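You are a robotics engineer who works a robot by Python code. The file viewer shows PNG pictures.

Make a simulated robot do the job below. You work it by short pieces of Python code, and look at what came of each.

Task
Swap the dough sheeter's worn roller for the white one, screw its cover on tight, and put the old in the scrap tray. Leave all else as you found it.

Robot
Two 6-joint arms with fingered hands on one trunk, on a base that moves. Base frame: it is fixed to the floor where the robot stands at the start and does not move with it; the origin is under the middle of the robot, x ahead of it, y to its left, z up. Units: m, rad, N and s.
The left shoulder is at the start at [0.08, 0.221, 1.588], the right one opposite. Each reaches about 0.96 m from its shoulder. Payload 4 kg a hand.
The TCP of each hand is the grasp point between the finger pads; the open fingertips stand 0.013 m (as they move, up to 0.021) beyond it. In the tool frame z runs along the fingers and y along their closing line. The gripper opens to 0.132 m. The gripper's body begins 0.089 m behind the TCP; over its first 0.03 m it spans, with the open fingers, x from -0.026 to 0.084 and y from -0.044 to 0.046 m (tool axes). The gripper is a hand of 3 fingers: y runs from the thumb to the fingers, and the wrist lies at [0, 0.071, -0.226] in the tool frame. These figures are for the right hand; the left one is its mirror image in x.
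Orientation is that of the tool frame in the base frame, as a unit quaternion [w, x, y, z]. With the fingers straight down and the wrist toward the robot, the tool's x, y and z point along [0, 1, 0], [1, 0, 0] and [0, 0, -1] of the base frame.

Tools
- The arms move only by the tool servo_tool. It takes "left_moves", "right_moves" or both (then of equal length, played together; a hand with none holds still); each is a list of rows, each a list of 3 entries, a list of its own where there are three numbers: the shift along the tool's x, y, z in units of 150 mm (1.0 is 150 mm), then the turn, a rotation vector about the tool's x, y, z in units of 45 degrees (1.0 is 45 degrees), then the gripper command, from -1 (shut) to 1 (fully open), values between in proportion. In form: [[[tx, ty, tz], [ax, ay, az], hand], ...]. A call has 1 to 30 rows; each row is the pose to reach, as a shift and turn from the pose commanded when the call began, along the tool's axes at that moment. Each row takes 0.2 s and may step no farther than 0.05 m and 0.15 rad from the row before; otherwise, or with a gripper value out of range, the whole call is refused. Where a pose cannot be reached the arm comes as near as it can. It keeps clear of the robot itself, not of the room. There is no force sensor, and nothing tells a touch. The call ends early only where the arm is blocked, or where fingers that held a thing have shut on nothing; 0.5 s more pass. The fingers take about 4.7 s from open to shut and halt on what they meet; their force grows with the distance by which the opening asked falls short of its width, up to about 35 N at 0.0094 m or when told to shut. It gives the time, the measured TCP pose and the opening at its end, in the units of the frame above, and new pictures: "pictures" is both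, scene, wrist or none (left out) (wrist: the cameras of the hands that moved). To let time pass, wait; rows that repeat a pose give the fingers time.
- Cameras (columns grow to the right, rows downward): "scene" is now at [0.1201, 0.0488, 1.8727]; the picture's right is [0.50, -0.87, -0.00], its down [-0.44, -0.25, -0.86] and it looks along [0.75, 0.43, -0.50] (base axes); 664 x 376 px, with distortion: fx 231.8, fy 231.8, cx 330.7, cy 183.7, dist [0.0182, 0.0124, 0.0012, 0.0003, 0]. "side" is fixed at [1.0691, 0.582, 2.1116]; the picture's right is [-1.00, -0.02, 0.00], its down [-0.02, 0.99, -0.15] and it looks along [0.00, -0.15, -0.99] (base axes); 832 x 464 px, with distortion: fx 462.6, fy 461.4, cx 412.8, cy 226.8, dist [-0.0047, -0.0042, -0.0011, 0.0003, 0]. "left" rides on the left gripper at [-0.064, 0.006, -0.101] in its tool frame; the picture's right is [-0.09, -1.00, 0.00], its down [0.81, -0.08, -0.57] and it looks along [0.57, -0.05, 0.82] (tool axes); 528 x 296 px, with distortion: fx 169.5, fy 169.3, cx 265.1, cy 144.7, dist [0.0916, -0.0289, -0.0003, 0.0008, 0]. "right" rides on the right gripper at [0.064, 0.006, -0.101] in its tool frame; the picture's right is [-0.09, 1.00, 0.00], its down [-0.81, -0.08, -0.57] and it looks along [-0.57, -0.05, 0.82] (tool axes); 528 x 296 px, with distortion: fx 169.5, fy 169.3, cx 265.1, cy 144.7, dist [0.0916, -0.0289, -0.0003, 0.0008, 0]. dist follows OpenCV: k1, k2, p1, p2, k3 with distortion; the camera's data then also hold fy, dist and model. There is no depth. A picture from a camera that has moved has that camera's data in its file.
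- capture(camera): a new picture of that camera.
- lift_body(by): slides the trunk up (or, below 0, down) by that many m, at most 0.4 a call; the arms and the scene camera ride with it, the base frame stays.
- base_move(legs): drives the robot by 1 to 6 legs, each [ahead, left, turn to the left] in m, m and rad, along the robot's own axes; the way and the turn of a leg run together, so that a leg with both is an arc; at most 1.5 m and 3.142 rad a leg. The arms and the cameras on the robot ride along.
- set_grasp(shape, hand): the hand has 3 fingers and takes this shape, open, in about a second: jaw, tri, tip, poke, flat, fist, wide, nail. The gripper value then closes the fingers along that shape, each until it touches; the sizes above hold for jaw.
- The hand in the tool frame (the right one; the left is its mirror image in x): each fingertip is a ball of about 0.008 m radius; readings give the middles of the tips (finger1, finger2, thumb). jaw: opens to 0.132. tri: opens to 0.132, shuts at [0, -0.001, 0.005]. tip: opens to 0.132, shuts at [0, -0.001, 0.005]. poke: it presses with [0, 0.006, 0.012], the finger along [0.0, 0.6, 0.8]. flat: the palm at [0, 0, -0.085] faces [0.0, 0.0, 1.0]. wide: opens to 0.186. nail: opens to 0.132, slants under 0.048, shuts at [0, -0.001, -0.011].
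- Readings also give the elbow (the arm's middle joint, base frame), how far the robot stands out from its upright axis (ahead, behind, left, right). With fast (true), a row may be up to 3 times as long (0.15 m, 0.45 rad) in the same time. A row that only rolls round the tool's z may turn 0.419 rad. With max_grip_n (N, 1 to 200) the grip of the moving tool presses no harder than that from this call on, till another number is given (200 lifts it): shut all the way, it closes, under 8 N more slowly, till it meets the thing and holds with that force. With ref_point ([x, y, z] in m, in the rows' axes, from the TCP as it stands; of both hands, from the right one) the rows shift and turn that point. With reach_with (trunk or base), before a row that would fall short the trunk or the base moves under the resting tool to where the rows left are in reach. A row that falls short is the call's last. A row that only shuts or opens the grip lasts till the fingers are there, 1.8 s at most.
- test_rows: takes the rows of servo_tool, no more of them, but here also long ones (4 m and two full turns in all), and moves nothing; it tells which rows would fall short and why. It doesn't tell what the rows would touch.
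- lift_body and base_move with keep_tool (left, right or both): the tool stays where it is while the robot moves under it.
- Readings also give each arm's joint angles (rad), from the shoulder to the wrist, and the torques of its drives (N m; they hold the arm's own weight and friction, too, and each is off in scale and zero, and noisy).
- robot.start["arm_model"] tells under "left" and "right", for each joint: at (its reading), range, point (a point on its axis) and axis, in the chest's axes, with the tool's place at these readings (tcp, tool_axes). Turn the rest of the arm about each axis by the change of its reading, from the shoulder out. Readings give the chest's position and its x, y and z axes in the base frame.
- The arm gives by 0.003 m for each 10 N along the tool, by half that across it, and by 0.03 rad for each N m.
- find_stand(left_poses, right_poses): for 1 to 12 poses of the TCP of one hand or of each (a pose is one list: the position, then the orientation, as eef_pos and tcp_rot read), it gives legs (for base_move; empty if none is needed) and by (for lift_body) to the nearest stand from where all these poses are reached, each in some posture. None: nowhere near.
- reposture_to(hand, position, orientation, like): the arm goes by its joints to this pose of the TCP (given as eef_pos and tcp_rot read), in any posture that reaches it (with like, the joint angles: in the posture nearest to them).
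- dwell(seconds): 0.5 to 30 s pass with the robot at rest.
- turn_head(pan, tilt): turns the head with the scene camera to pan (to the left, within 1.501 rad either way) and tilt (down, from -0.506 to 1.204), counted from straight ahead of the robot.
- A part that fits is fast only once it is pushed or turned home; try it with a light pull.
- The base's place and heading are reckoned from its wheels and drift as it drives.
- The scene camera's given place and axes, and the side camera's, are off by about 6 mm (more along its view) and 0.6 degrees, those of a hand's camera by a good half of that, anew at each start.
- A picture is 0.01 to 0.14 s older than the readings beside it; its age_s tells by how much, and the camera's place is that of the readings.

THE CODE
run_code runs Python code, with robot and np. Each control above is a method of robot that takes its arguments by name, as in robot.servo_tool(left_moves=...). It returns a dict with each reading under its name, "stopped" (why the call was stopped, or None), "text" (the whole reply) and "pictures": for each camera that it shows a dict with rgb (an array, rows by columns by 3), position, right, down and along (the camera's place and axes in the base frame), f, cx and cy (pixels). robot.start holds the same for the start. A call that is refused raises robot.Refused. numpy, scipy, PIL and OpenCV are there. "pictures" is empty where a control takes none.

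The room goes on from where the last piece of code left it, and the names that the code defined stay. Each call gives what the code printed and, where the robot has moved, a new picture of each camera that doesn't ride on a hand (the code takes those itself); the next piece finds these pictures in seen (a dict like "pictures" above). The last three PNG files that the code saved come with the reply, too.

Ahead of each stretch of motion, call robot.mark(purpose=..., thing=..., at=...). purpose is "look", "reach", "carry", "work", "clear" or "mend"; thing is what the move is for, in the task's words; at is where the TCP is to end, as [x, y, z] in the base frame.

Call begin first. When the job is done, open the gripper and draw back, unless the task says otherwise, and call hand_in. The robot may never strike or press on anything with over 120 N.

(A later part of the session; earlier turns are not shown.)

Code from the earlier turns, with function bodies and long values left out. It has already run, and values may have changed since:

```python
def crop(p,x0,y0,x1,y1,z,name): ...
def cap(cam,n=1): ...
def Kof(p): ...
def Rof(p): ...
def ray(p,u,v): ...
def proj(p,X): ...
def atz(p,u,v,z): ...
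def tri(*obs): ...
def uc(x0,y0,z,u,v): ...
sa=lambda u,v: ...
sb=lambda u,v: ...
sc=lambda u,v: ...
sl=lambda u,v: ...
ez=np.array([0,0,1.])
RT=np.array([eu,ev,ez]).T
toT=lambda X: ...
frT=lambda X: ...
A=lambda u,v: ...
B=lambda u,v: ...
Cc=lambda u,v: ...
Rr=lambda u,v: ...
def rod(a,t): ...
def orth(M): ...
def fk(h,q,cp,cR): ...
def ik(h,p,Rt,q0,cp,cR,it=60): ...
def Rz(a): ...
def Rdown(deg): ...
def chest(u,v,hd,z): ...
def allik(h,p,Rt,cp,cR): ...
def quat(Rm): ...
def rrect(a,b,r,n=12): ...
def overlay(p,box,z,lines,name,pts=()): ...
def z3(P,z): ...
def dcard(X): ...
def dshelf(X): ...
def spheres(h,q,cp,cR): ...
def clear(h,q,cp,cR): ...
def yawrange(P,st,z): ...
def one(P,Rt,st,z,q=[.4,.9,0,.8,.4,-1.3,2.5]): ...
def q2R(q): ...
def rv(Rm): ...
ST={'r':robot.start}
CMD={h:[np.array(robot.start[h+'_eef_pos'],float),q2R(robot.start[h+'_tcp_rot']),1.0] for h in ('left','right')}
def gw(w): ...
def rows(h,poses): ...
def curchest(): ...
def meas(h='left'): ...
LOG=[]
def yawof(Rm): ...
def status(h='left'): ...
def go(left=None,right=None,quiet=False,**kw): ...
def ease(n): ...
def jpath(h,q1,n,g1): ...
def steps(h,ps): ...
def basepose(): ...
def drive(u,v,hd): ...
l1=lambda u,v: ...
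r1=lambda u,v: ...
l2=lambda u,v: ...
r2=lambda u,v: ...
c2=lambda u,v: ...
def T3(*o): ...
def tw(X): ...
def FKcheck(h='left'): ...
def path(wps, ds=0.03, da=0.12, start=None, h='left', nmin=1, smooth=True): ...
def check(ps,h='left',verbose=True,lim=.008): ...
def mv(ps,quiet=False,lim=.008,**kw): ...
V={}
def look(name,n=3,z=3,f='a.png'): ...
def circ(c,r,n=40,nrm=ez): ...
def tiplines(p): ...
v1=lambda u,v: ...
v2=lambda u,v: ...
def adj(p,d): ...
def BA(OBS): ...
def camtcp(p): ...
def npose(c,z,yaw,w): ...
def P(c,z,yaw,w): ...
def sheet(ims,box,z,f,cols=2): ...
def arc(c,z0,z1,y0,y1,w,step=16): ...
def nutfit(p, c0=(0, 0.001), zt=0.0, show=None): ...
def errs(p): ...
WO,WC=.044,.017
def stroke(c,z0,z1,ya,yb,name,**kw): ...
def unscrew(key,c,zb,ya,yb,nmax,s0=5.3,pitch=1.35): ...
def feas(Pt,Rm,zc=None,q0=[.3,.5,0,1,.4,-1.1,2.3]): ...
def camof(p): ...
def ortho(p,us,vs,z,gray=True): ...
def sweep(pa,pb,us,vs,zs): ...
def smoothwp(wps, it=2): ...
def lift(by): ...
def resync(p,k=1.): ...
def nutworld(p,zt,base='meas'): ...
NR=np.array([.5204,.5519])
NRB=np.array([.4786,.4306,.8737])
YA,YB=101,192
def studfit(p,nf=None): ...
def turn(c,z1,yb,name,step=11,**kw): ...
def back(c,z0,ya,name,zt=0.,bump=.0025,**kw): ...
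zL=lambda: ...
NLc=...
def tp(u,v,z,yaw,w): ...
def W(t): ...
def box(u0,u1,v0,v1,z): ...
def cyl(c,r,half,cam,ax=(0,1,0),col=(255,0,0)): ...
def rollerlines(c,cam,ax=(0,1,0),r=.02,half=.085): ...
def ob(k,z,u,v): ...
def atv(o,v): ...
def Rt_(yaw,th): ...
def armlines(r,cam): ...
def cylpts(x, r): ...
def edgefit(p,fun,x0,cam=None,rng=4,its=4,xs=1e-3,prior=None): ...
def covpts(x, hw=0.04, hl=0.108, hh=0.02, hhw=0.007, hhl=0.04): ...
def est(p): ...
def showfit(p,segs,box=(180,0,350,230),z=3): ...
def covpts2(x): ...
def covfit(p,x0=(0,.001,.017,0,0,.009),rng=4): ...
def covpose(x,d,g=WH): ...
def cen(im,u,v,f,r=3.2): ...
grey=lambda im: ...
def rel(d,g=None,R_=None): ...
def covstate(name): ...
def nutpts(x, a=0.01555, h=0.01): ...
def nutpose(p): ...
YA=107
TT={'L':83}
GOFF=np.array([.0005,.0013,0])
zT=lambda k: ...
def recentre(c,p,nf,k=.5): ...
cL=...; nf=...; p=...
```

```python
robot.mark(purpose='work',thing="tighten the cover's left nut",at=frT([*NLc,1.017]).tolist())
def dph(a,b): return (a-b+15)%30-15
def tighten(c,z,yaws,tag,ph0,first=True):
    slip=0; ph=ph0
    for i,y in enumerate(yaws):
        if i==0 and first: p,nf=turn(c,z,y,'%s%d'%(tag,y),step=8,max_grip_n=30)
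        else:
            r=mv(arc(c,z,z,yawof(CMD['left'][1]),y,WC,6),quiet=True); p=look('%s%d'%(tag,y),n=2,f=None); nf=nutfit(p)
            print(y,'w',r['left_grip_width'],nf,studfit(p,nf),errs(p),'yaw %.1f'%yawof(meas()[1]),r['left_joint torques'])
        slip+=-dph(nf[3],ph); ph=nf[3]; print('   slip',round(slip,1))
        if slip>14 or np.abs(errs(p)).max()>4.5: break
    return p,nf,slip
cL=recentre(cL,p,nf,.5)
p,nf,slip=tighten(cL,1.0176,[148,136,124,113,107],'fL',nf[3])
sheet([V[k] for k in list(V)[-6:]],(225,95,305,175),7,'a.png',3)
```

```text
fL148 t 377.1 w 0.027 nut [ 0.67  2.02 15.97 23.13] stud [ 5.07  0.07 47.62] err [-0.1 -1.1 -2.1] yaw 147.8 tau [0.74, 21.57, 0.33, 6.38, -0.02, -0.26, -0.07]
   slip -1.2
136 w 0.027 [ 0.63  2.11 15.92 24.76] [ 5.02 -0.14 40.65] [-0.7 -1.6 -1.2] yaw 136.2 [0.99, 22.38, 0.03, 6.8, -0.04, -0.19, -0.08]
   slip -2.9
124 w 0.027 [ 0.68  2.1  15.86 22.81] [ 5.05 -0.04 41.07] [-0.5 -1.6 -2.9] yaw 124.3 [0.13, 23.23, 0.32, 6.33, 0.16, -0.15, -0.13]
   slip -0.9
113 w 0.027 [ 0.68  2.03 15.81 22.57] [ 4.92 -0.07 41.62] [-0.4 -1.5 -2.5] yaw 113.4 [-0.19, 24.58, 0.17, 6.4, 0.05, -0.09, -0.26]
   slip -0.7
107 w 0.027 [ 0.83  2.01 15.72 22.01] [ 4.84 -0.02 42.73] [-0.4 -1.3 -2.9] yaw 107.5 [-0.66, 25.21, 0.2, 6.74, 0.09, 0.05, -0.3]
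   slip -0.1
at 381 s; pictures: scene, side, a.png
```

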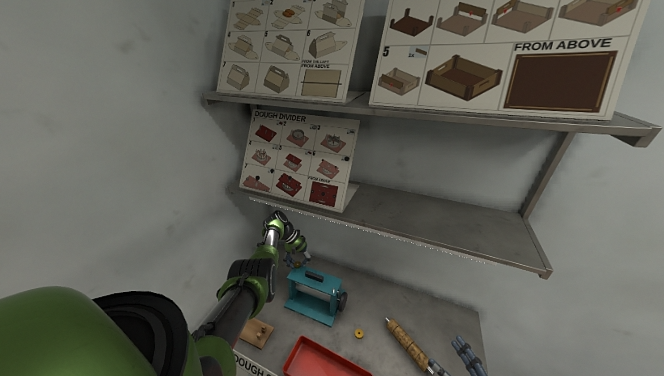

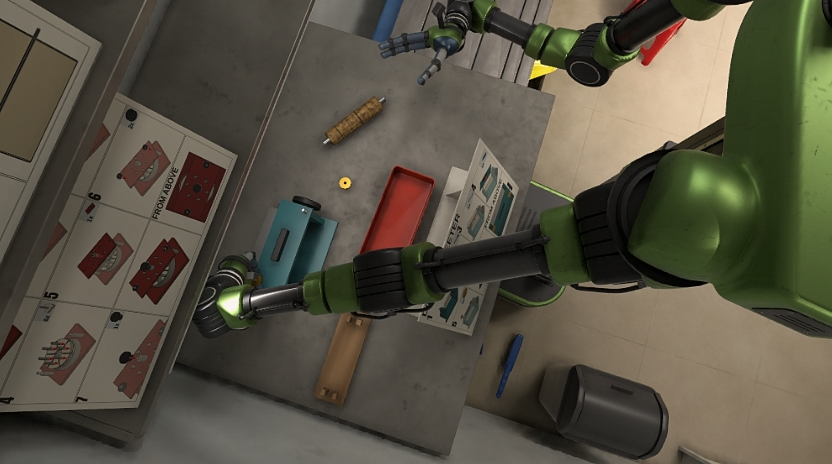

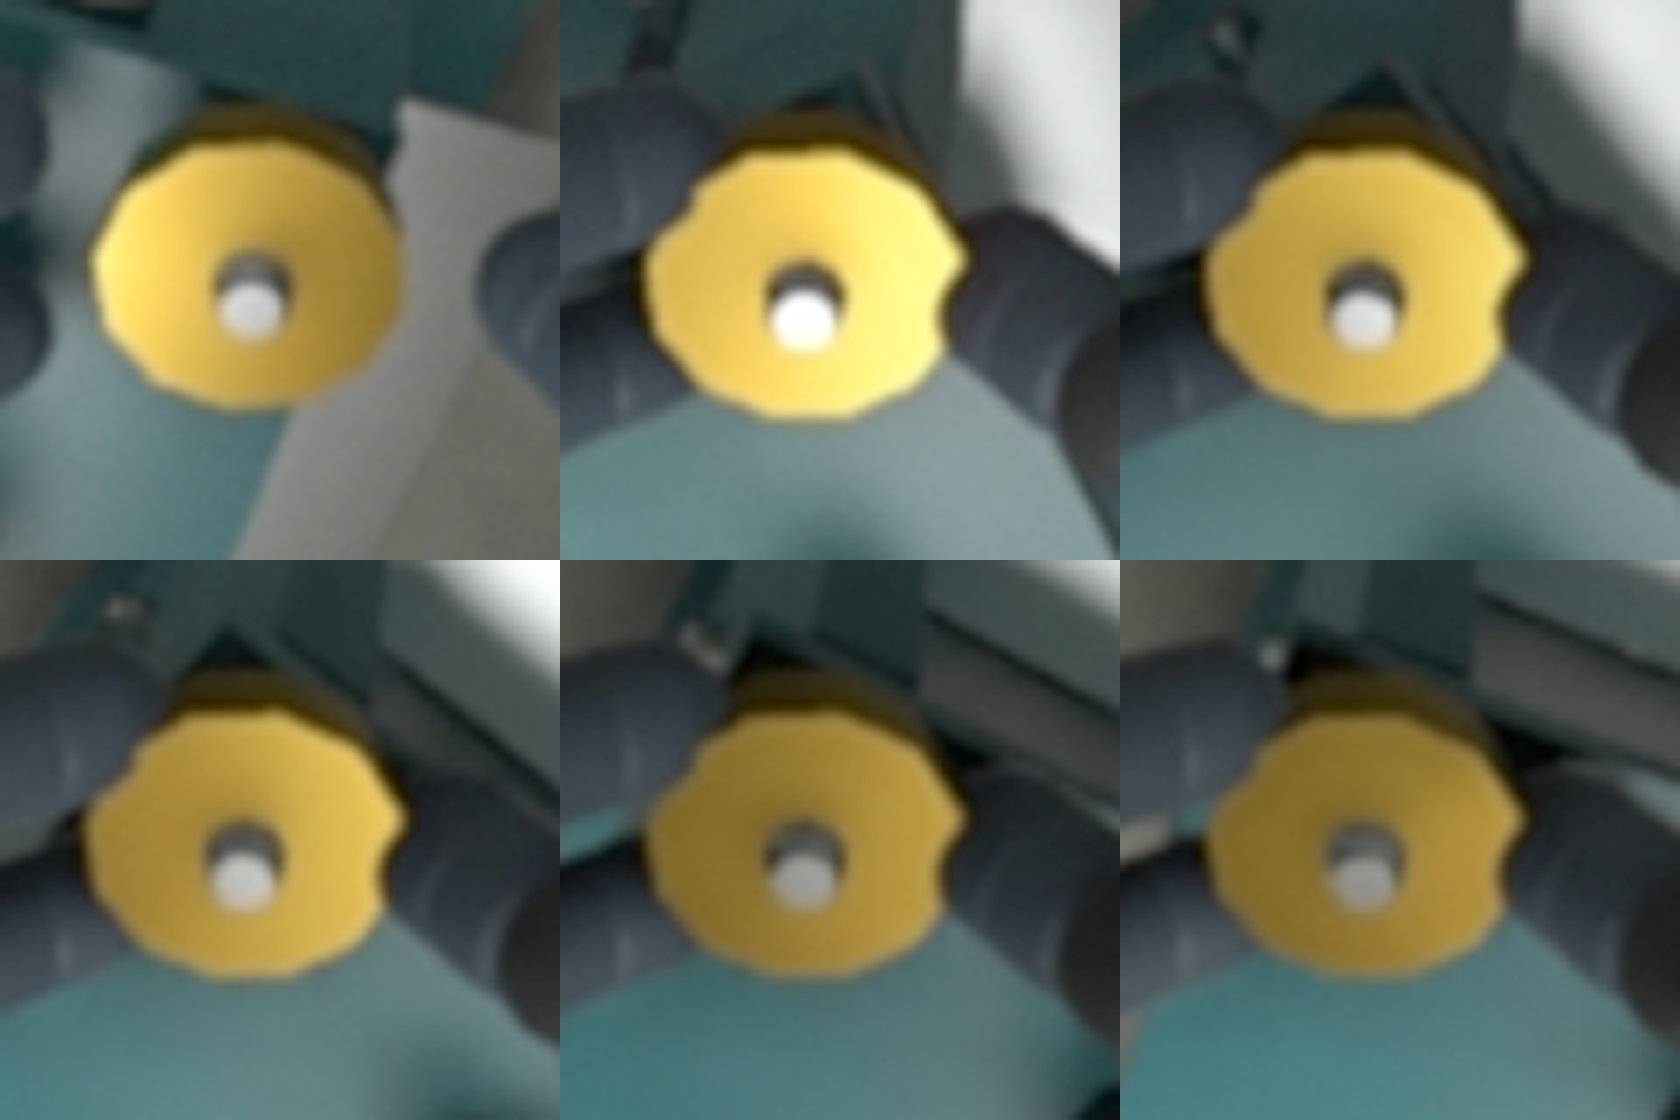

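```python
TT['L']=1103
p,nf=back(cL,1.0178,YB,'sL1103',bump=.0018); print(studfit(p,nf))
cL=recentre(cL,p,nf,.5)
p,nf,slip=tighten(cL,1.0178,[180,168,156,144,132,120,108],'gL',nf[3])
sheet([V[k] for k in list(V)[-6:]],(225,95,305,175),7,'a.png',3)
```

```text
sL1103 t 384.3 w 0.044 nut [-0.59  1.48 15.48 16.89] err [ 1.  -0.8 -1.2] tau [-0.14, 0.5, -0.01]
[ 4.89 -0.19 40.86]
gL180 t 386.1 w 0.0262 nut [-1.7   1.4  15.81  9.91] stud [ 5.06 -0.17 42.5 ] err [-0.2 -3.  -2.8] yaw 180.2 tau [1.47, 21.25, 0.25, 7.06, -0.45, 0.58, -0.38]
   slip 7.0
168 w 0.0262 [-1.65  1.25 15.92  7.84] [ 5.16 -0.17 49.04] [-0.3 -2.9 -1.8] yaw 168.4 [1.8, 21.66, 0.15, 7.18, -0.58, 0.51, -0.5]
   slip 9.0
156 w 0.0263 [-1.91  1.08 16.01  5.14] [ 5.13 -0.01 54.58] [-1.6 -4.1 -2.6] yaw 156.6 [1.76, 23.19, 0.08, 7.71, -0.47, 1.05, -0.64]
   slip 11.8
144 w 0.0257 [-3.27  1.55 15.85 28.2 ] [ 5.21 -0.01 44.36] [-2.5 -4.7 -2.3] yaw 144.6 [0.59, 24.96, 0.34, 7.68, -0.14, 1.44, -1.06]
   slip 18.7
at 389 s; pictures: scene, side, a.png
```

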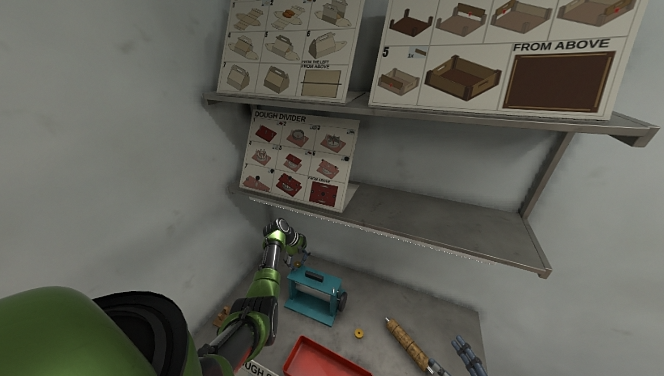

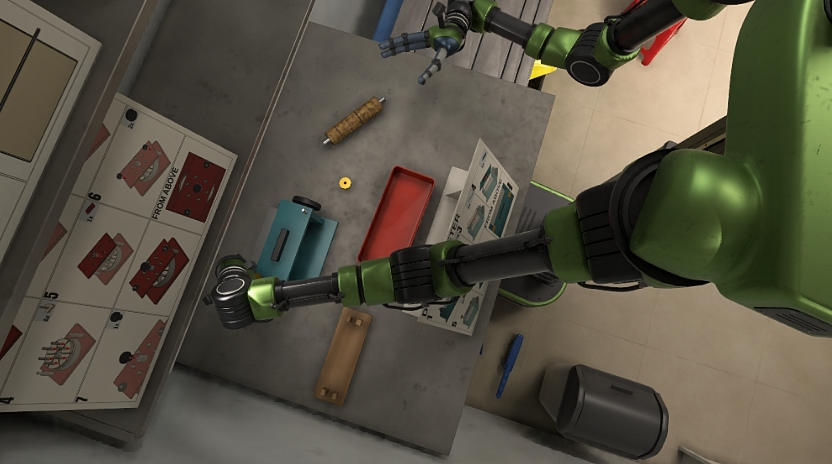

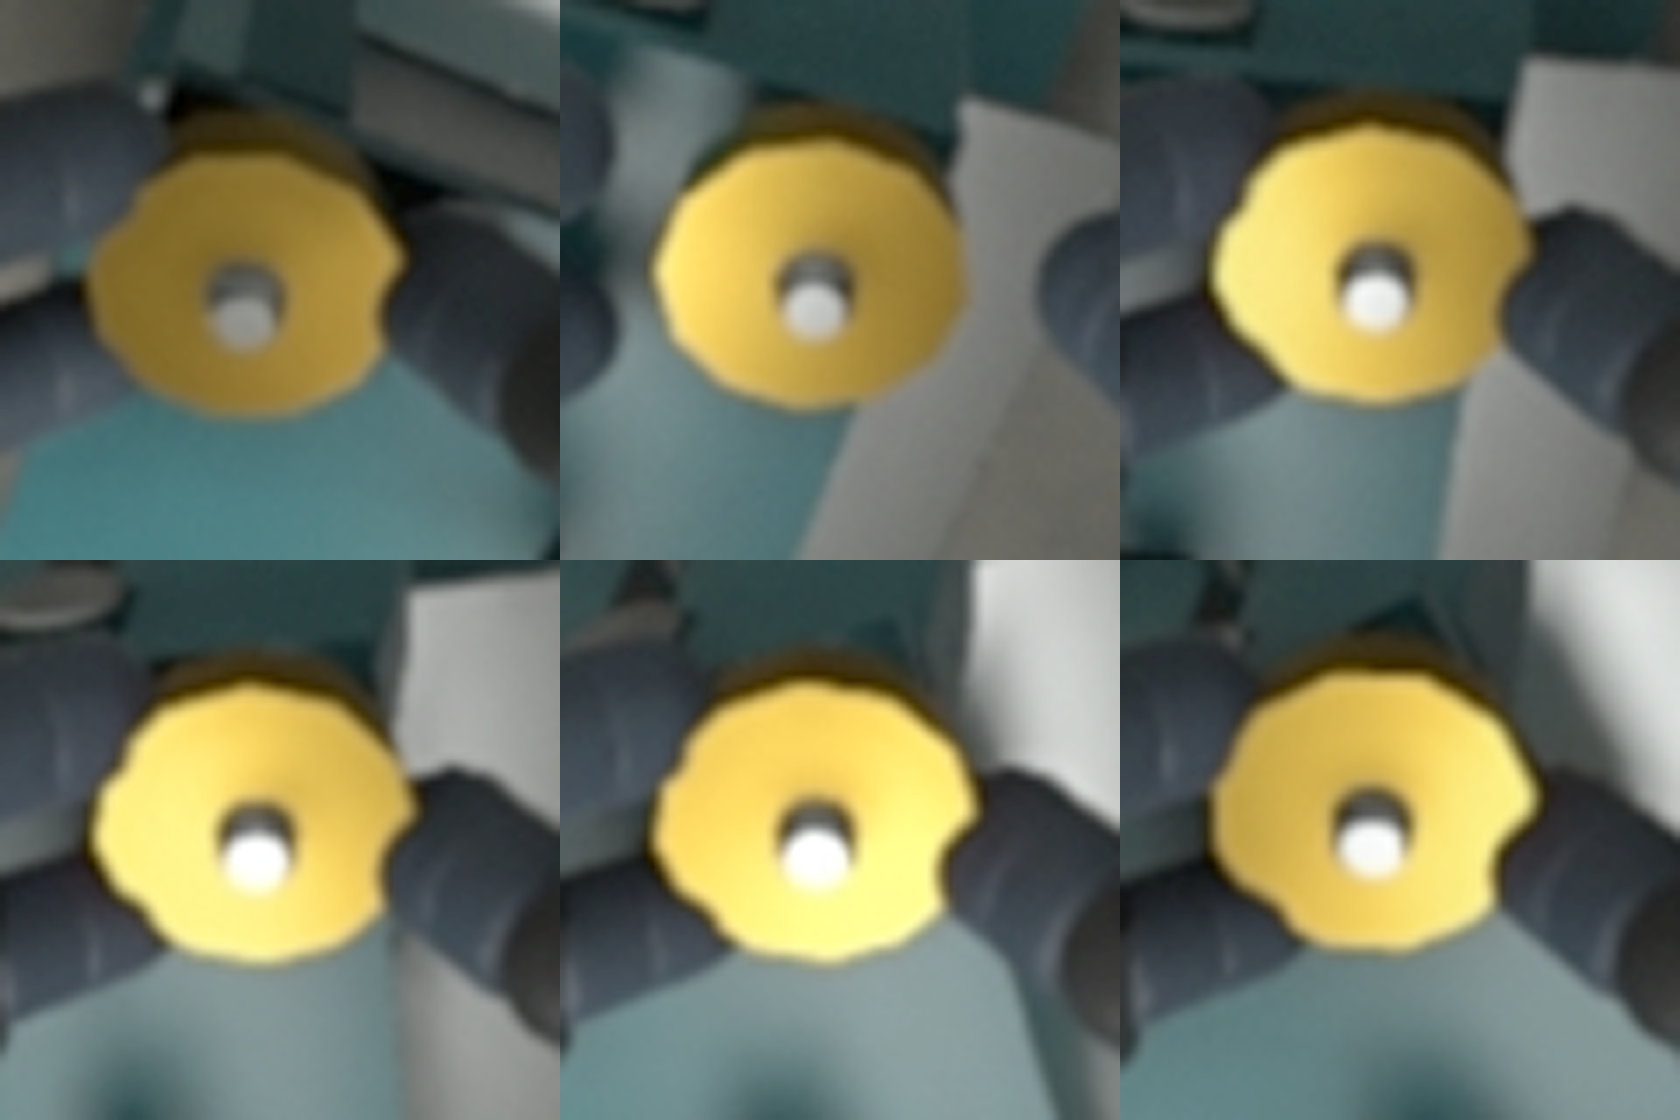

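```python
def axtorque(r):
    cp=np.array(r['chest position']); cR=orth(np.array(r['chest axes']).T); x,Rx,Pp,Ax=fk('left',r['left_joint angles'],cp,cR)
    M=np.linalg.solve(Ax[4:],np.array(r['left_joint torques'][4:])); d=x+Rx@[0,.0015,.004]-Pp[5]; d/=np.linalg.norm(d)
    return M@d/(d@Rx[:,2])
print([(r['clock'],round(axtorque(r),2)) for r,c in LOG[-20:]])
print([(r['clock'],round(axtorque(r),2)) for r,c in LOG[2:8]])
```

```text
[(345.1, np.float64(0.12)), (348.4, np.float64(-0.1)), (351.4, np.float64(0.2)), (354.7, np.float64(-0.11)), (358.0, np.float64(0.16)), (361.2, np.float64(-0.07)), (364.5, np.float64(0.18)), (367.7, np.float64(-0.1)), (371.0, np.float64(0.23)), (374.3, np.float64(-0.11)), (377.1, np.float64(0.16)), (378.1, np.float64(0.15)), (379.0, np.float64(0.19)), (380.2, np.float64(0.28)), (381.0, np.float64(0.26)), (384.3, np.float64(-0.1)), (386.1, np.float64(0.15)), (387.1, np.float64(0.22)), (388.1, np.float64(0.2)), (389.0, np.float64(0.5))]
[(14.5, np.float64(0.17)), (16.7, np.float64(0.15)), (18.4, np.float64(0.08)), (21.4, np.float64(-0.09)), (24.9, np.float64(0.2)), (28.4, np.float64(-0.08))]
at 389 s; pictures: none, as the robot has not moved
```

```python
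robot.mark(purpose='clear',thing="cover's left nut",at=frT([*NLc,1.04]).tolist())
mv([rel([0,0,0],WO),rel([0,0,.003],.048),rel([0,0,.012],.048),rel([-.002,0,.023],.048)],quiet=True)
p=look('doneL',n=2,f=None); zt=toT(est(p)[0])[2]-1.016; print(errs(p),nutfit(p,c0=(.001,-.001),zt=zt)); resync(p,.7)
robot.mark(purpose='reach',thing="cover's right nut",at=frT(NRB).tolist())
mv(path([tp(.54,.725,1.046,138,.048),tp(.485,.66,1.046,125,.048)],ds=.03))
lift(.045)
mv(path(smoothwp([tp(.475,.47,1.075,112,.048),npose(NRB[:2],.98,102,.048),npose(NRB[:2],.896,102,.048)]),ds=.034))
p=look('m1',z=2,f='a.png'); zt=toT(est(p)[0])[2]-NRB[2]; print(errs(p),nutworld(p,zt))
sheet([V['doneL']],(200,60,340,180),7,'b.png',1)
```

```text
[ 0.3 -0.6 -1.7] [-0.9  -0.26 15.84 26.24]
n 6 ikerr 0.0000 card 0.031 shelf 0.012 qend [ 0.54  0.38  0.    1.49  0.69 -1.68  1.92] q4min 1.09 q6min -1.68 q7max 2.00
left t 392.9 stop None T [0.484  0.6595 1.0425] yaw 125.1 err mm [-1.  -0.5 -3.5] deg [ 0.25 -0.26  0.14] w 0.0493 chest z 1.5427
   q [ 0.538  0.368  0.     1.503  0.682 -1.667  1.913] tau [-1.34 16.32  0.18  6.8   0.41 -0.01  0.  ]
chest dz 0.04489999999999994 [-0.84, 0.0]
left t 394.0 stop None T [0.4828 0.6591 1.0876] yaw 125.1 err mm [-2.2 -0.9 -3.4] deg [ 0.2  -0.16  0.14] w 0.0493 chest z 1.5876
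   q [ 0.538  0.368  0.     1.499  0.682 -1.669  1.915] tau [-1.32 16.69  0.38  6.82  0.31 -0.03 -0.01]
n 12 ikerr 0.0000 card 0.032 shelf 0.040 qend [ 0.1   0.37  0.    0.93  0.73 -1.21  1.58] q4min 0.93 q6min -1.67 q7max 1.99
left t 397.1 stop None T [0.4769 0.4285 0.8929] yaw 102.0 err mm [-2.5 -1.  -3.1] deg [-0.08 -0.14  0.04] w 0.0493 chest z 1.5871
   q [ 0.099  0.361  0.     0.932  0.735 -1.203  1.566] tau [-0.9  15.67  0.25  5.88  0.38  0.01 -0.14]
[-2.1 -0.6 -3.8] (array([0.4787, 0.4296, 0.8737]), array([-1.63,  0.42, 15.55,  9.15]))
at 397 s; pictures: scene, side, a.png, b.png
```

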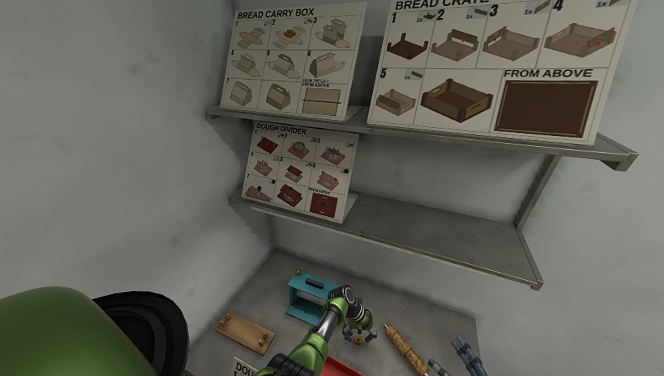

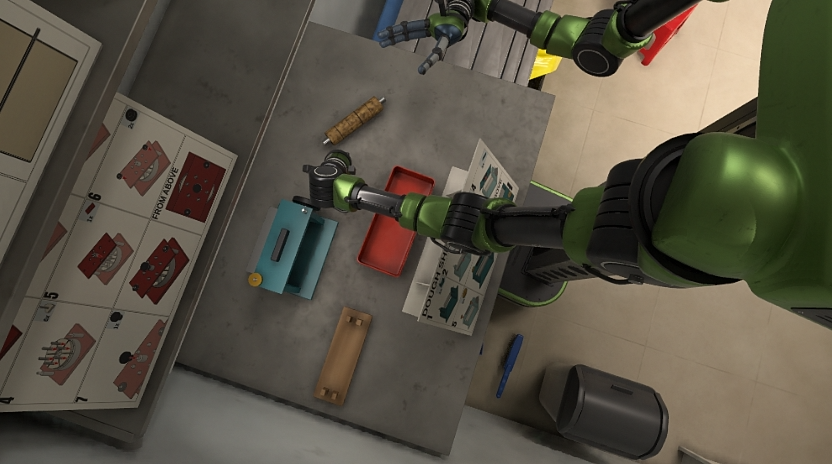

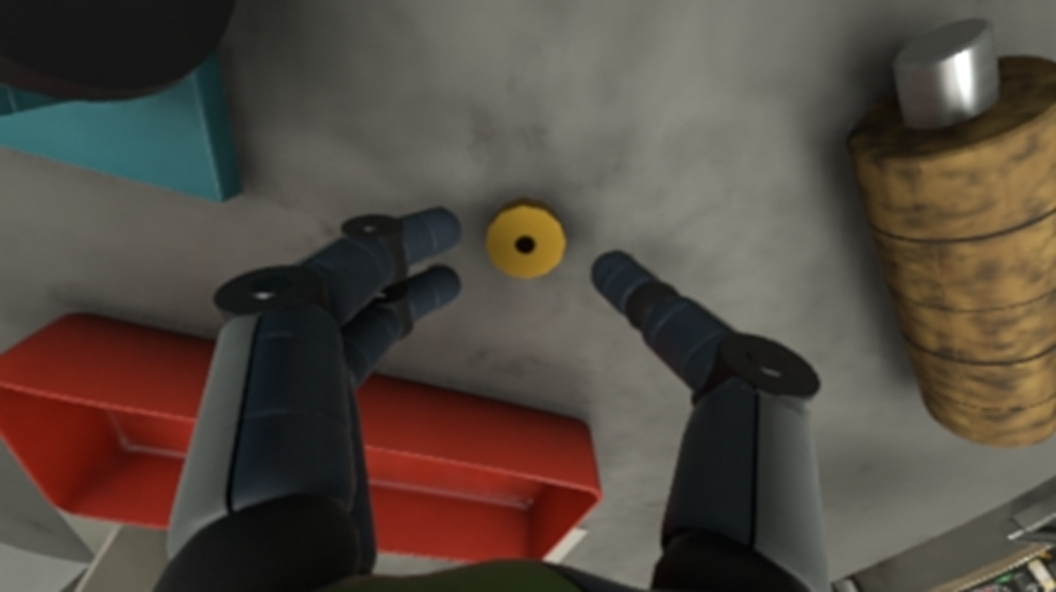

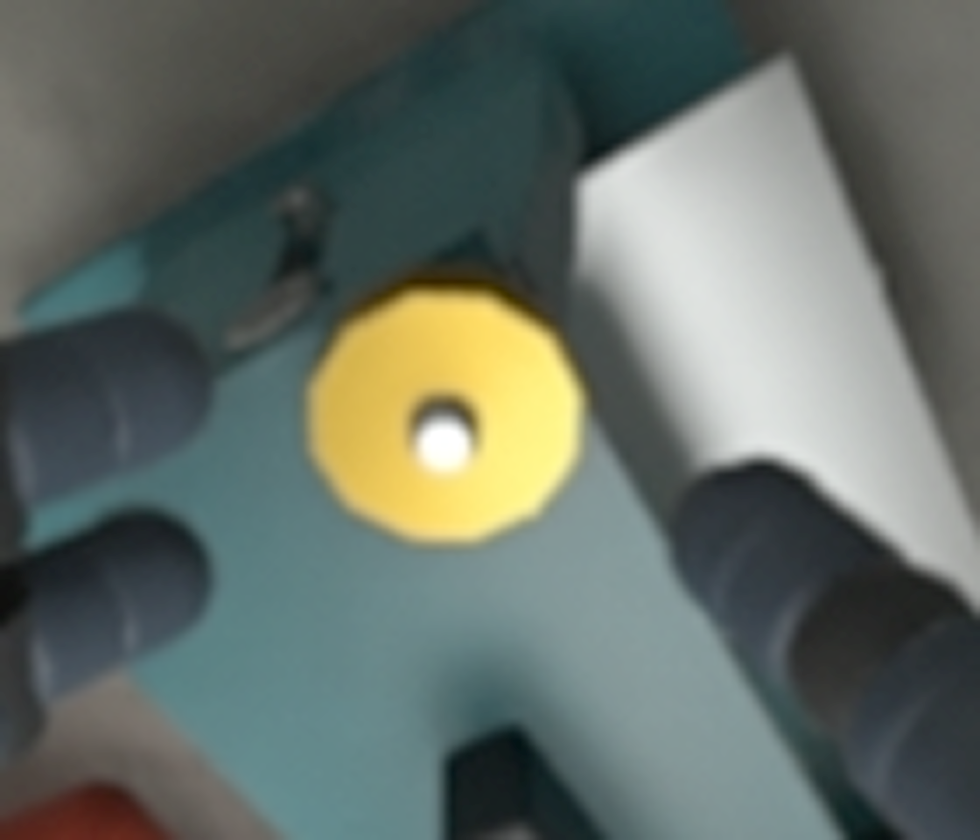

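```python
resync(p); cB=np.array([.4787,.4298])
mv(path([npose(cB,.8745,102,WO)],ds=.007)+[P(cB,.8745,102,WC)],max_grip_n=16)
p=look('m2',f=None); nf=nutfit(p); print(errs(p),nf,p['tips']); assert np.abs(nf[:2]-[.8,1.6]).max()<2.2
robot.mark(purpose='carry',thing="cover's right nut",at=frT([*NR,1.02]).tolist())
mv(path(smoothwp([npose(cB,.95,103,WC),npose([.49,.45],1.052,130,WC),npose(NR,1.056,168,WC),npose(NR,1.044,168,WC)]),ds=.028))
p=look('m3',f=None); print(errs(p),nutworld(p,0),proj(camof(p),frT([*NR,1.002])))
sheet([V['m2'],V['up1'],p],(215,75,315,175),6,'a.png',3)
```

```text
n 5 ikerr 0.0001 card 0.032 shelf 0.169 qend [ 0.1   0.41  0.    0.8   0.76 -1.14  1.51] q4min 0.80 q6min -1.19 q7max 1.56
left t 400.0 stop None T [0.4818 0.4288 0.8767] yaw 102.0 err mm [2.3 0.2 2.2] deg [-0.08 -0.14  0.04] w 0.0256 chest z 1.5871
   q [ 0.098  0.407  0.     0.808  0.757 -1.143  1.508] tau [-0.49 17.01  0.44  5.49  0.46 -0.04 -0.11]
[1.9 0.2 1.6] [ 0.31  1.46 15.28  7.64] [[-0.0129  0.0176  0.0053]
 [ 0.012   0.0198  0.0046]
 [ 0.0003 -0.02    0.003 ]]
n 14 ikerr 0.0000 card 0.032 shelf 0.044 qend [ 0.24  0.28  0.    1.5   0.23 -1.12  2.79] q4min 0.88 q6min -1.34 q7max 2.79
left t 403.2 stop None T [0.5237 0.5515 1.0475] yaw 168.0 err mm [ 1.9 -0.6  3.5] deg [-0.09  0.24  0.01] w 0.025 chest z 1.5871
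   q [ 0.241  0.281  0.     1.511  0.229 -1.129  2.793] tau [-0.6  14.88  0.13  7.1   0.01  0.51  0.  ]
[1.9 0.  3.6] (array([0.5226, 0.5519, 1.0476]), array([ 0.46,  0.95, 15.61,  7.46])) [[259.7036 110.4226]]
at 403 s; pictures: scene, side, a.png
```

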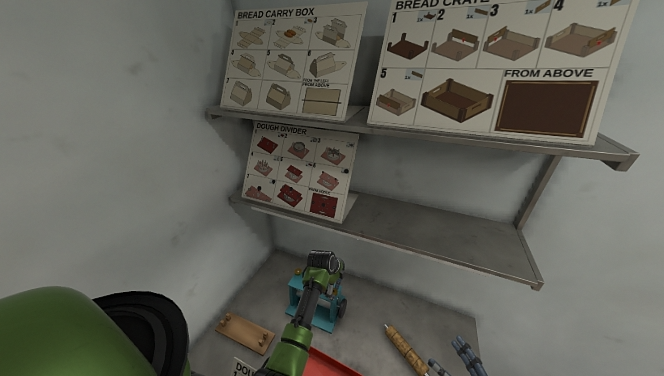

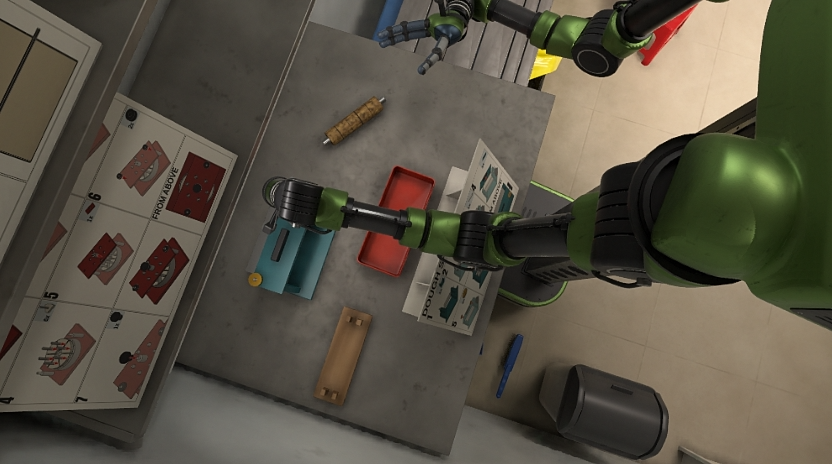

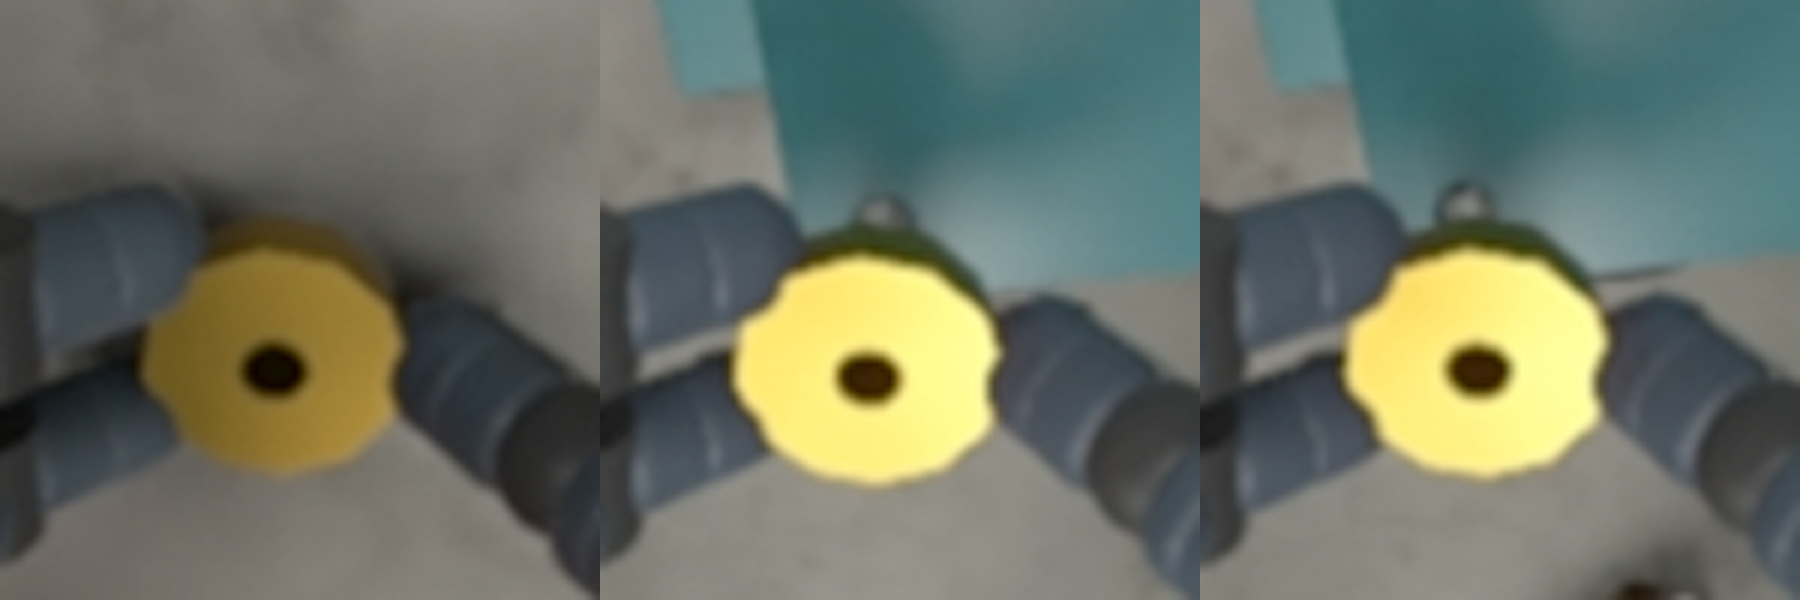

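```python
resync(p); GOFF=np.array([.0013,.0007,0]); cR=NR+[-.0003,0]
mv([P(cR,z,168,WC) for z in (1.045,1.042,1.039,1.036,1.033,1.031)])
p=look('m4',f=None); X,nf=nutworld(p,.0013); print(errs(p),X,nf)
if errs(p)[2]<1.2 and abs(nf[2]-15.8)<.2:
    mv([P(cR,z,168,WC) for z in (1.029,1.026,1.023,1.021,1.0198)])
    p=look('m5',f=None); print(errs(p),nutworld(p,.0013),studfit(p))
sheet([V['R1020'],V['m4'],p],(215,75,315,175),6,'a.png',3)
```

```text
n 6 ikerr 0.0000 card 0.048 shelf 0.048 qend [ 0.24  0.27  0.    1.48  0.23 -1.09  2.78] q4min 1.48 q6min -1.13 q7max 2.79
left t 404.9 stop None T [0.5218 0.5529 1.028 ] yaw 167.9 err mm [ 0.7 -0.1 -3. ] deg [-0.08  0.08 -0.09] w 0.0253 chest z 1.5871
   q [ 0.244  0.269  0.     1.473  0.236 -1.08   2.775] tau [-0.44 14.7   0.2   6.5  -0.22  0.26 -0.17]
[ 0.   0.2 -2.5] [0.5201 0.552  1.0272] [ 1.4   0.7  15.8   7.44]
n 5 ikerr 0.0000 card 0.044 shelf 0.057 qend [ 0.24  0.27  0.    1.45  0.24 -1.06  2.77] q4min 1.45 q6min -1.09 q7max 2.78
left t 406.2 stop None T [0.5213 0.5527 1.021 ] yaw 168.1 err mm [ 0.3 -0.3  1.2] deg [0.  0.  0.1] w 0.0249 chest z 1.5872
   q [ 0.244  0.269  0.     1.447  0.241 -1.054  2.768] tau [ 0.1  12.51  0.32  4.77 -0.49 -0.14 -0.21]
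[ 0.3 -0.3  1.2] (array([0.5208, 0.5508, 1.0197]), array([ 1.99,  0.21, 15.97,  4.95])) [ 1.31  0.22 41.66]
at 406 s; pictures: scene, side, a.png
```

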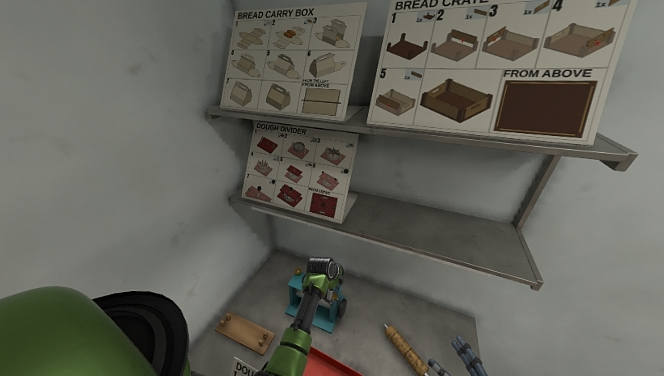

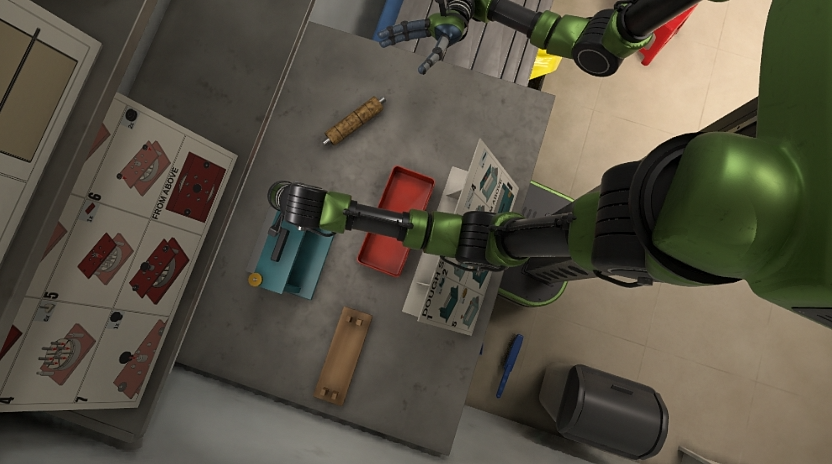

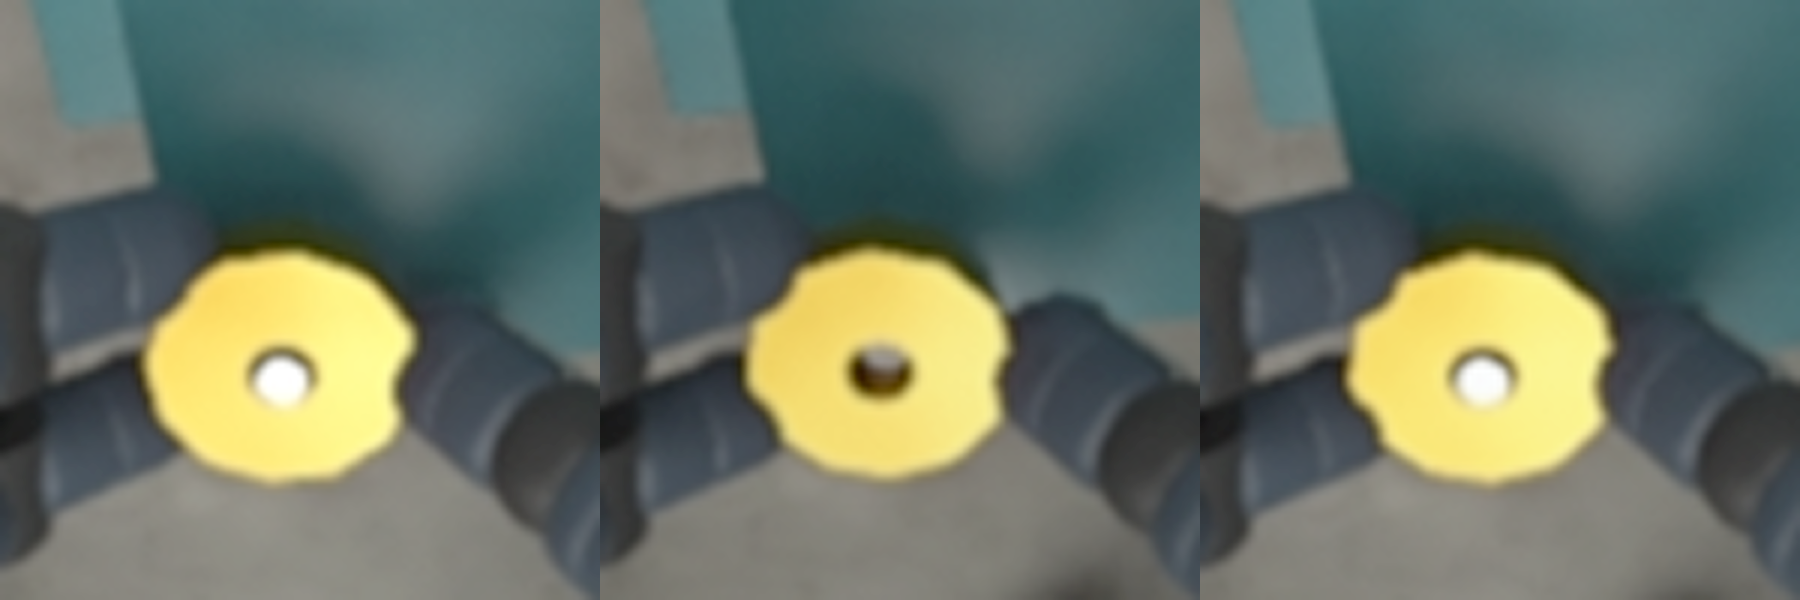

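```python
robot.mark(purpose='work',thing="screw on the cover's right nut",at=frT([*NR,1.017]).tolist())
RA,RB=62,170; cR=NR.copy()
mv(arc(cR,1.0198,1.0198,168,RA,WC,9)); p=look('tR106',n=1,f=None); print(errs(p),nutfit(p)); TT['R']=106
GOFF=np.array([.0005,.0013,0])
def recentre(c,p,nf,k=.5,a0=15.78):
    zt=(a0/nf[2]-1)*.103; d=np.array([nf[0]/1000+zt*.63-GOFF[0],nf[1]/1000-GOFF[1],0]); return c+k*(RT.T@p['cmd'][1]@d)[:2]
for k in range(10):
    p,nf=back(cR,zT('R'),RB,'sR%d'%TT['R'],bump=.0015); sf=studfit(p,nf); exp=1.33+TT['R']/360*1.3; print('    stud',sf,'expected %.2f'%exp)
    if np.abs(nf[:2]-[.5,1.3]).max()>2.6 or abs(sf[0]-exp)>.5 or k==9: break
    CMD['left'][0]=CMD['left'][0]+ez*.3*errs(p)[2]/1000
    cR=recentre(cR,p,nf,.4)
    TT['R']+=RB-RA; p,nf=turn(cR,zT('R')-.0002,RA,'tR%d'%TT['R'],max_grip_n=20)
    if np.abs(errs(p)).max()>3.5: break
sheet([V[k] for k in list(V)[-4:]],(225,95,305,175),7,'a.png',2)
```

```text
n 13 ikerr 0.0000 card 0.046 shelf 0.027 qend [ 0.3   0.62  0.    0.89  0.57 -1.93  1.  ] q4min 0.89 q6min -1.93 q7max 2.67
left t 409.4 stop None T [0.5197 0.5513 1.0209] yaw 62.1 err mm [-1.5  0.6  1.1] deg [-0.01 -0.11  0.05] w 0.0252 chest z 1.5872
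   q [ 0.3    0.614  0.     0.904  0.572 -1.929  1.004] tau [ 0.22 18.04  0.43  4.87 -0.34 -0.1  -0.08]
[-1.7 -0.  -0.1] [ 1.09  0.5  15.42  6.8 ]
sR106 t 413.0 w 0.0423 nut [ 1.04  1.3  16.03 23.21] err [ 0.5 -0.8 -1.9] tau [-0.06, 0.43, 0.01]
    stud [ 1.66  0.08 40.68] expected 1.71
tR214 t 416.5 w 0.0236 nut [ 1.63  1.55 15.93 22.19] stud [ 0.99 -0.51 51.5 ] err [-1.1  0.4 -3.9] yaw 62.4 tau [-0.24, 22.56, 0.09, 6.88, 0.01, -0.31, -0.14]
at 417 s; pictures: scene, side, a.png
```

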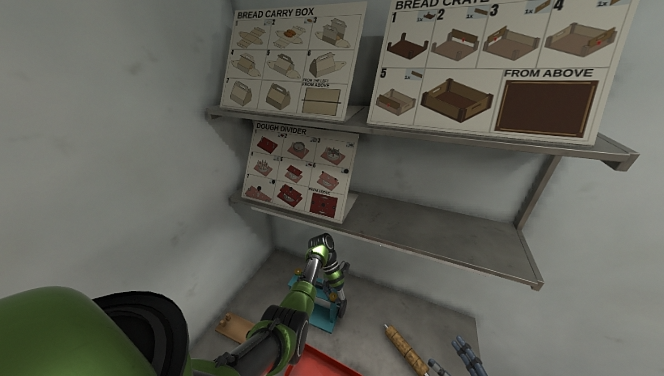

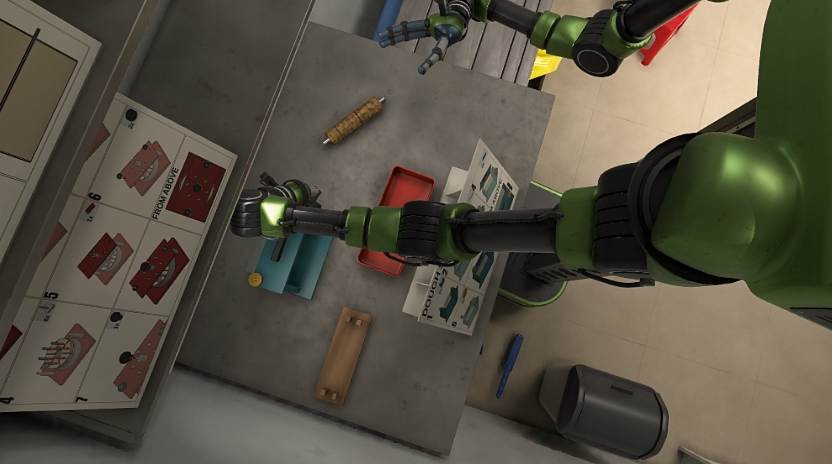

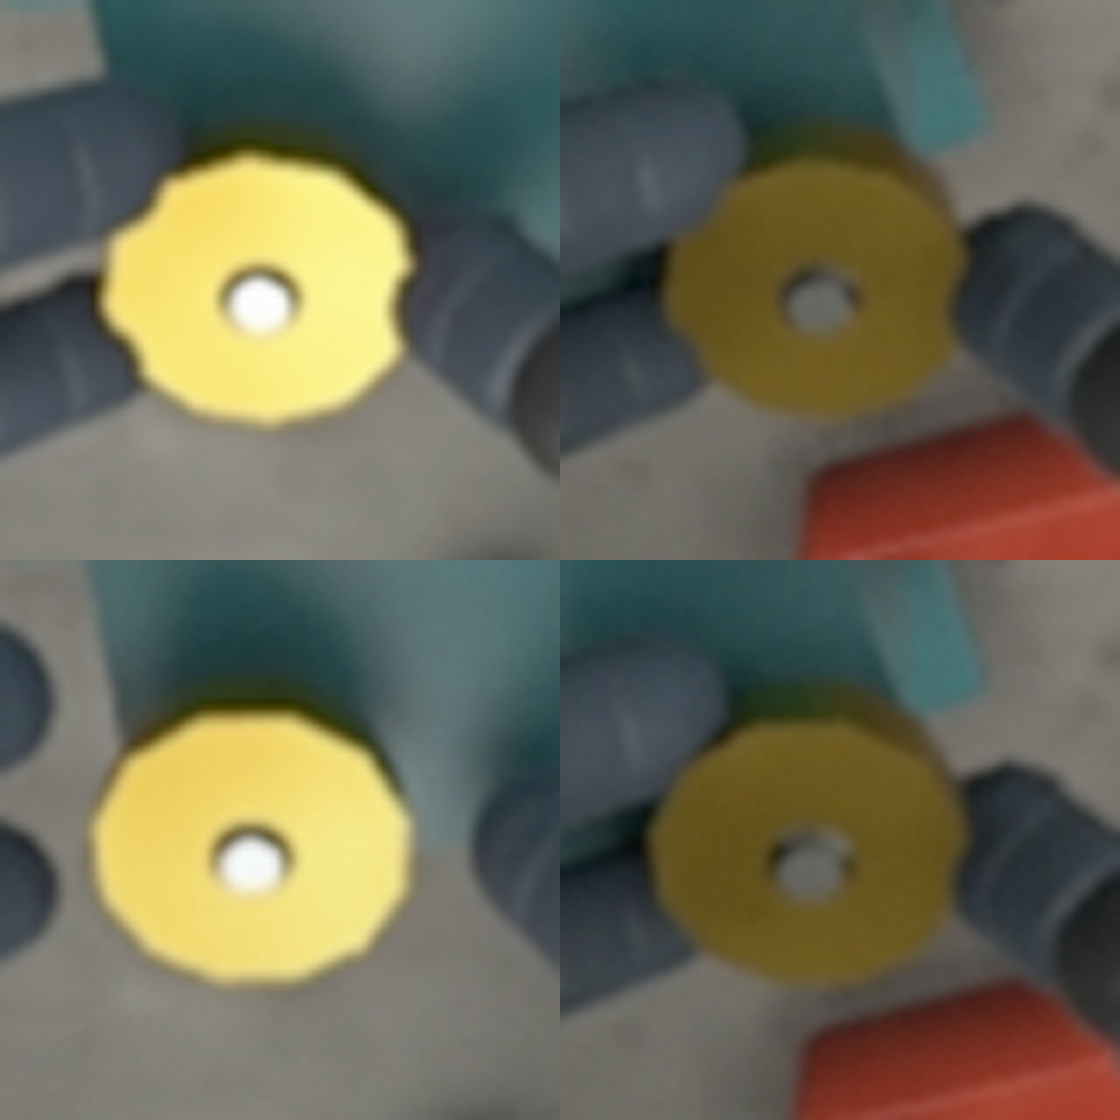

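```python
print(TT,cR,RA,RB,zT('R'))
print(CMD['left'][0],toT(CMD['left'][0]))
r=ST['r'];print(r.keys())
```

```text
{'L': 1103, 'R': 214} [0.5204 0.5521] 62 170 1.0197569444444443
[1.3326 0.3742 1.0196] [0.5203 0.5507 1.0196]
dict_keys(['stopped', 'text', 'clock', 'left_eef_pos', 'left_tcp_rot', 'left_grip_width', 'left_shape', 'left_fingertips', 'left_joint angles', 'left_joint torques', 'left_elbow', 'right_eef_pos', 'right_tcp_rot', 'right_grip_width', 'right_shape', 'right_fingertips', 'right_joint angles', 'right_joint torques', 'right_elbow', "left joints allow a turn about the tool's z of", 'trunk travel left (down, up)', 'robot x, y, heading', 'stands out', 'chest position', 'chest axes', 'head pan, tilt', 'pictures'])
at 417 s; pictures: none, as the robot has not moved
```

```python
p=look('chk',n=2,z=2); nf=nutfit(p)
print(toT(meas()[0]),toT(camtcp(p)[0]),toT(CMD['left'][0]),errs(p),nf,studfit(p,nf),ST['r']['left_grip_width'],ST['r']['left_joint torques'])
print([k for k in V][-12:])
for k in [k for k in V][-8:]:
    q=V[k]; n_=nutfit(q); print(k,errs(q),n_,studfit(q,n_),toT(q['tcp'][0]),toT(q['cmd'][0]))
```

```text
[0.5193 0.5512 1.0154] [0.519  0.5509 1.0158] [0.5203 0.5507 1.0196] [-1.1  0.4 -3.9] [ 1.7   1.58 15.93 23.2 ] [ 0.8  -0.53 52.29] 0.0236 [-0.24, 22.56, 0.09, 6.88, 0.01, -0.31, -0.14]
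['gL156', 'gL144', 'doneL', 'm1', 'm2', 'm3', 'm4', 'm5', 'tR106', 'sR106', 'tR214', 'chk']
m2 [1.9 0.2 1.6] [ 0.31  1.46 15.28  7.64] [  4.52  -1.48 116.36] [0.4818 0.4288 0.8767] [0.4795 0.4286 0.8745]
m3 [1.9 0.  3.6] [ 0.46  0.95 15.61  7.46] [  4.52  -0.92 126.  ] [0.5237 0.5515 1.0475] [0.5218 0.5521 1.044 ]
m4 [ 0.   0.2 -2.5] [ 0.57  0.75 15.6   7.46] [  2.68  -0.67 156.84] [0.5218 0.5529 1.028 ] [0.5211 0.553  1.031 ]
m5 [ 0.3 -0.3  1.2] [ 1.16  0.25 15.78  5.05] [ 1.31  0.22 41.66] [0.5213 0.5527 1.021 ] [0.5211 0.553  1.0198]
tR106 [-1.7 -0.  -0.1] [ 1.09  0.5  15.42  6.8 ] [ 1.38  0.   41.61] [0.5197 0.5513 1.0209] [0.5212 0.5507 1.0198]
sR106 [ 0.5 -0.8 -1.9] [ 1.04  1.3  16.03 23.21] [ 1.66  0.08 40.68] [0.5223 0.5512 1.0183] [0.5218 0.5522 1.0201]
tR214 [-1.1  0.4 -3.9] [ 1.63  1.55 15.93 22.19] [ 0.99 -0.51 51.5 ] [0.5193 0.5512 1.0154] [0.5203 0.5507 1.0196]
chk [-1.1  0.4 -3.9] [ 1.7   1.58 15.93 23.2 ] [ 0.8  -0.53 52.29] [0.5193 0.5512 1.0154] [0.5203 0.5507 1.0196]
at 417 s; pictures: a.png
```

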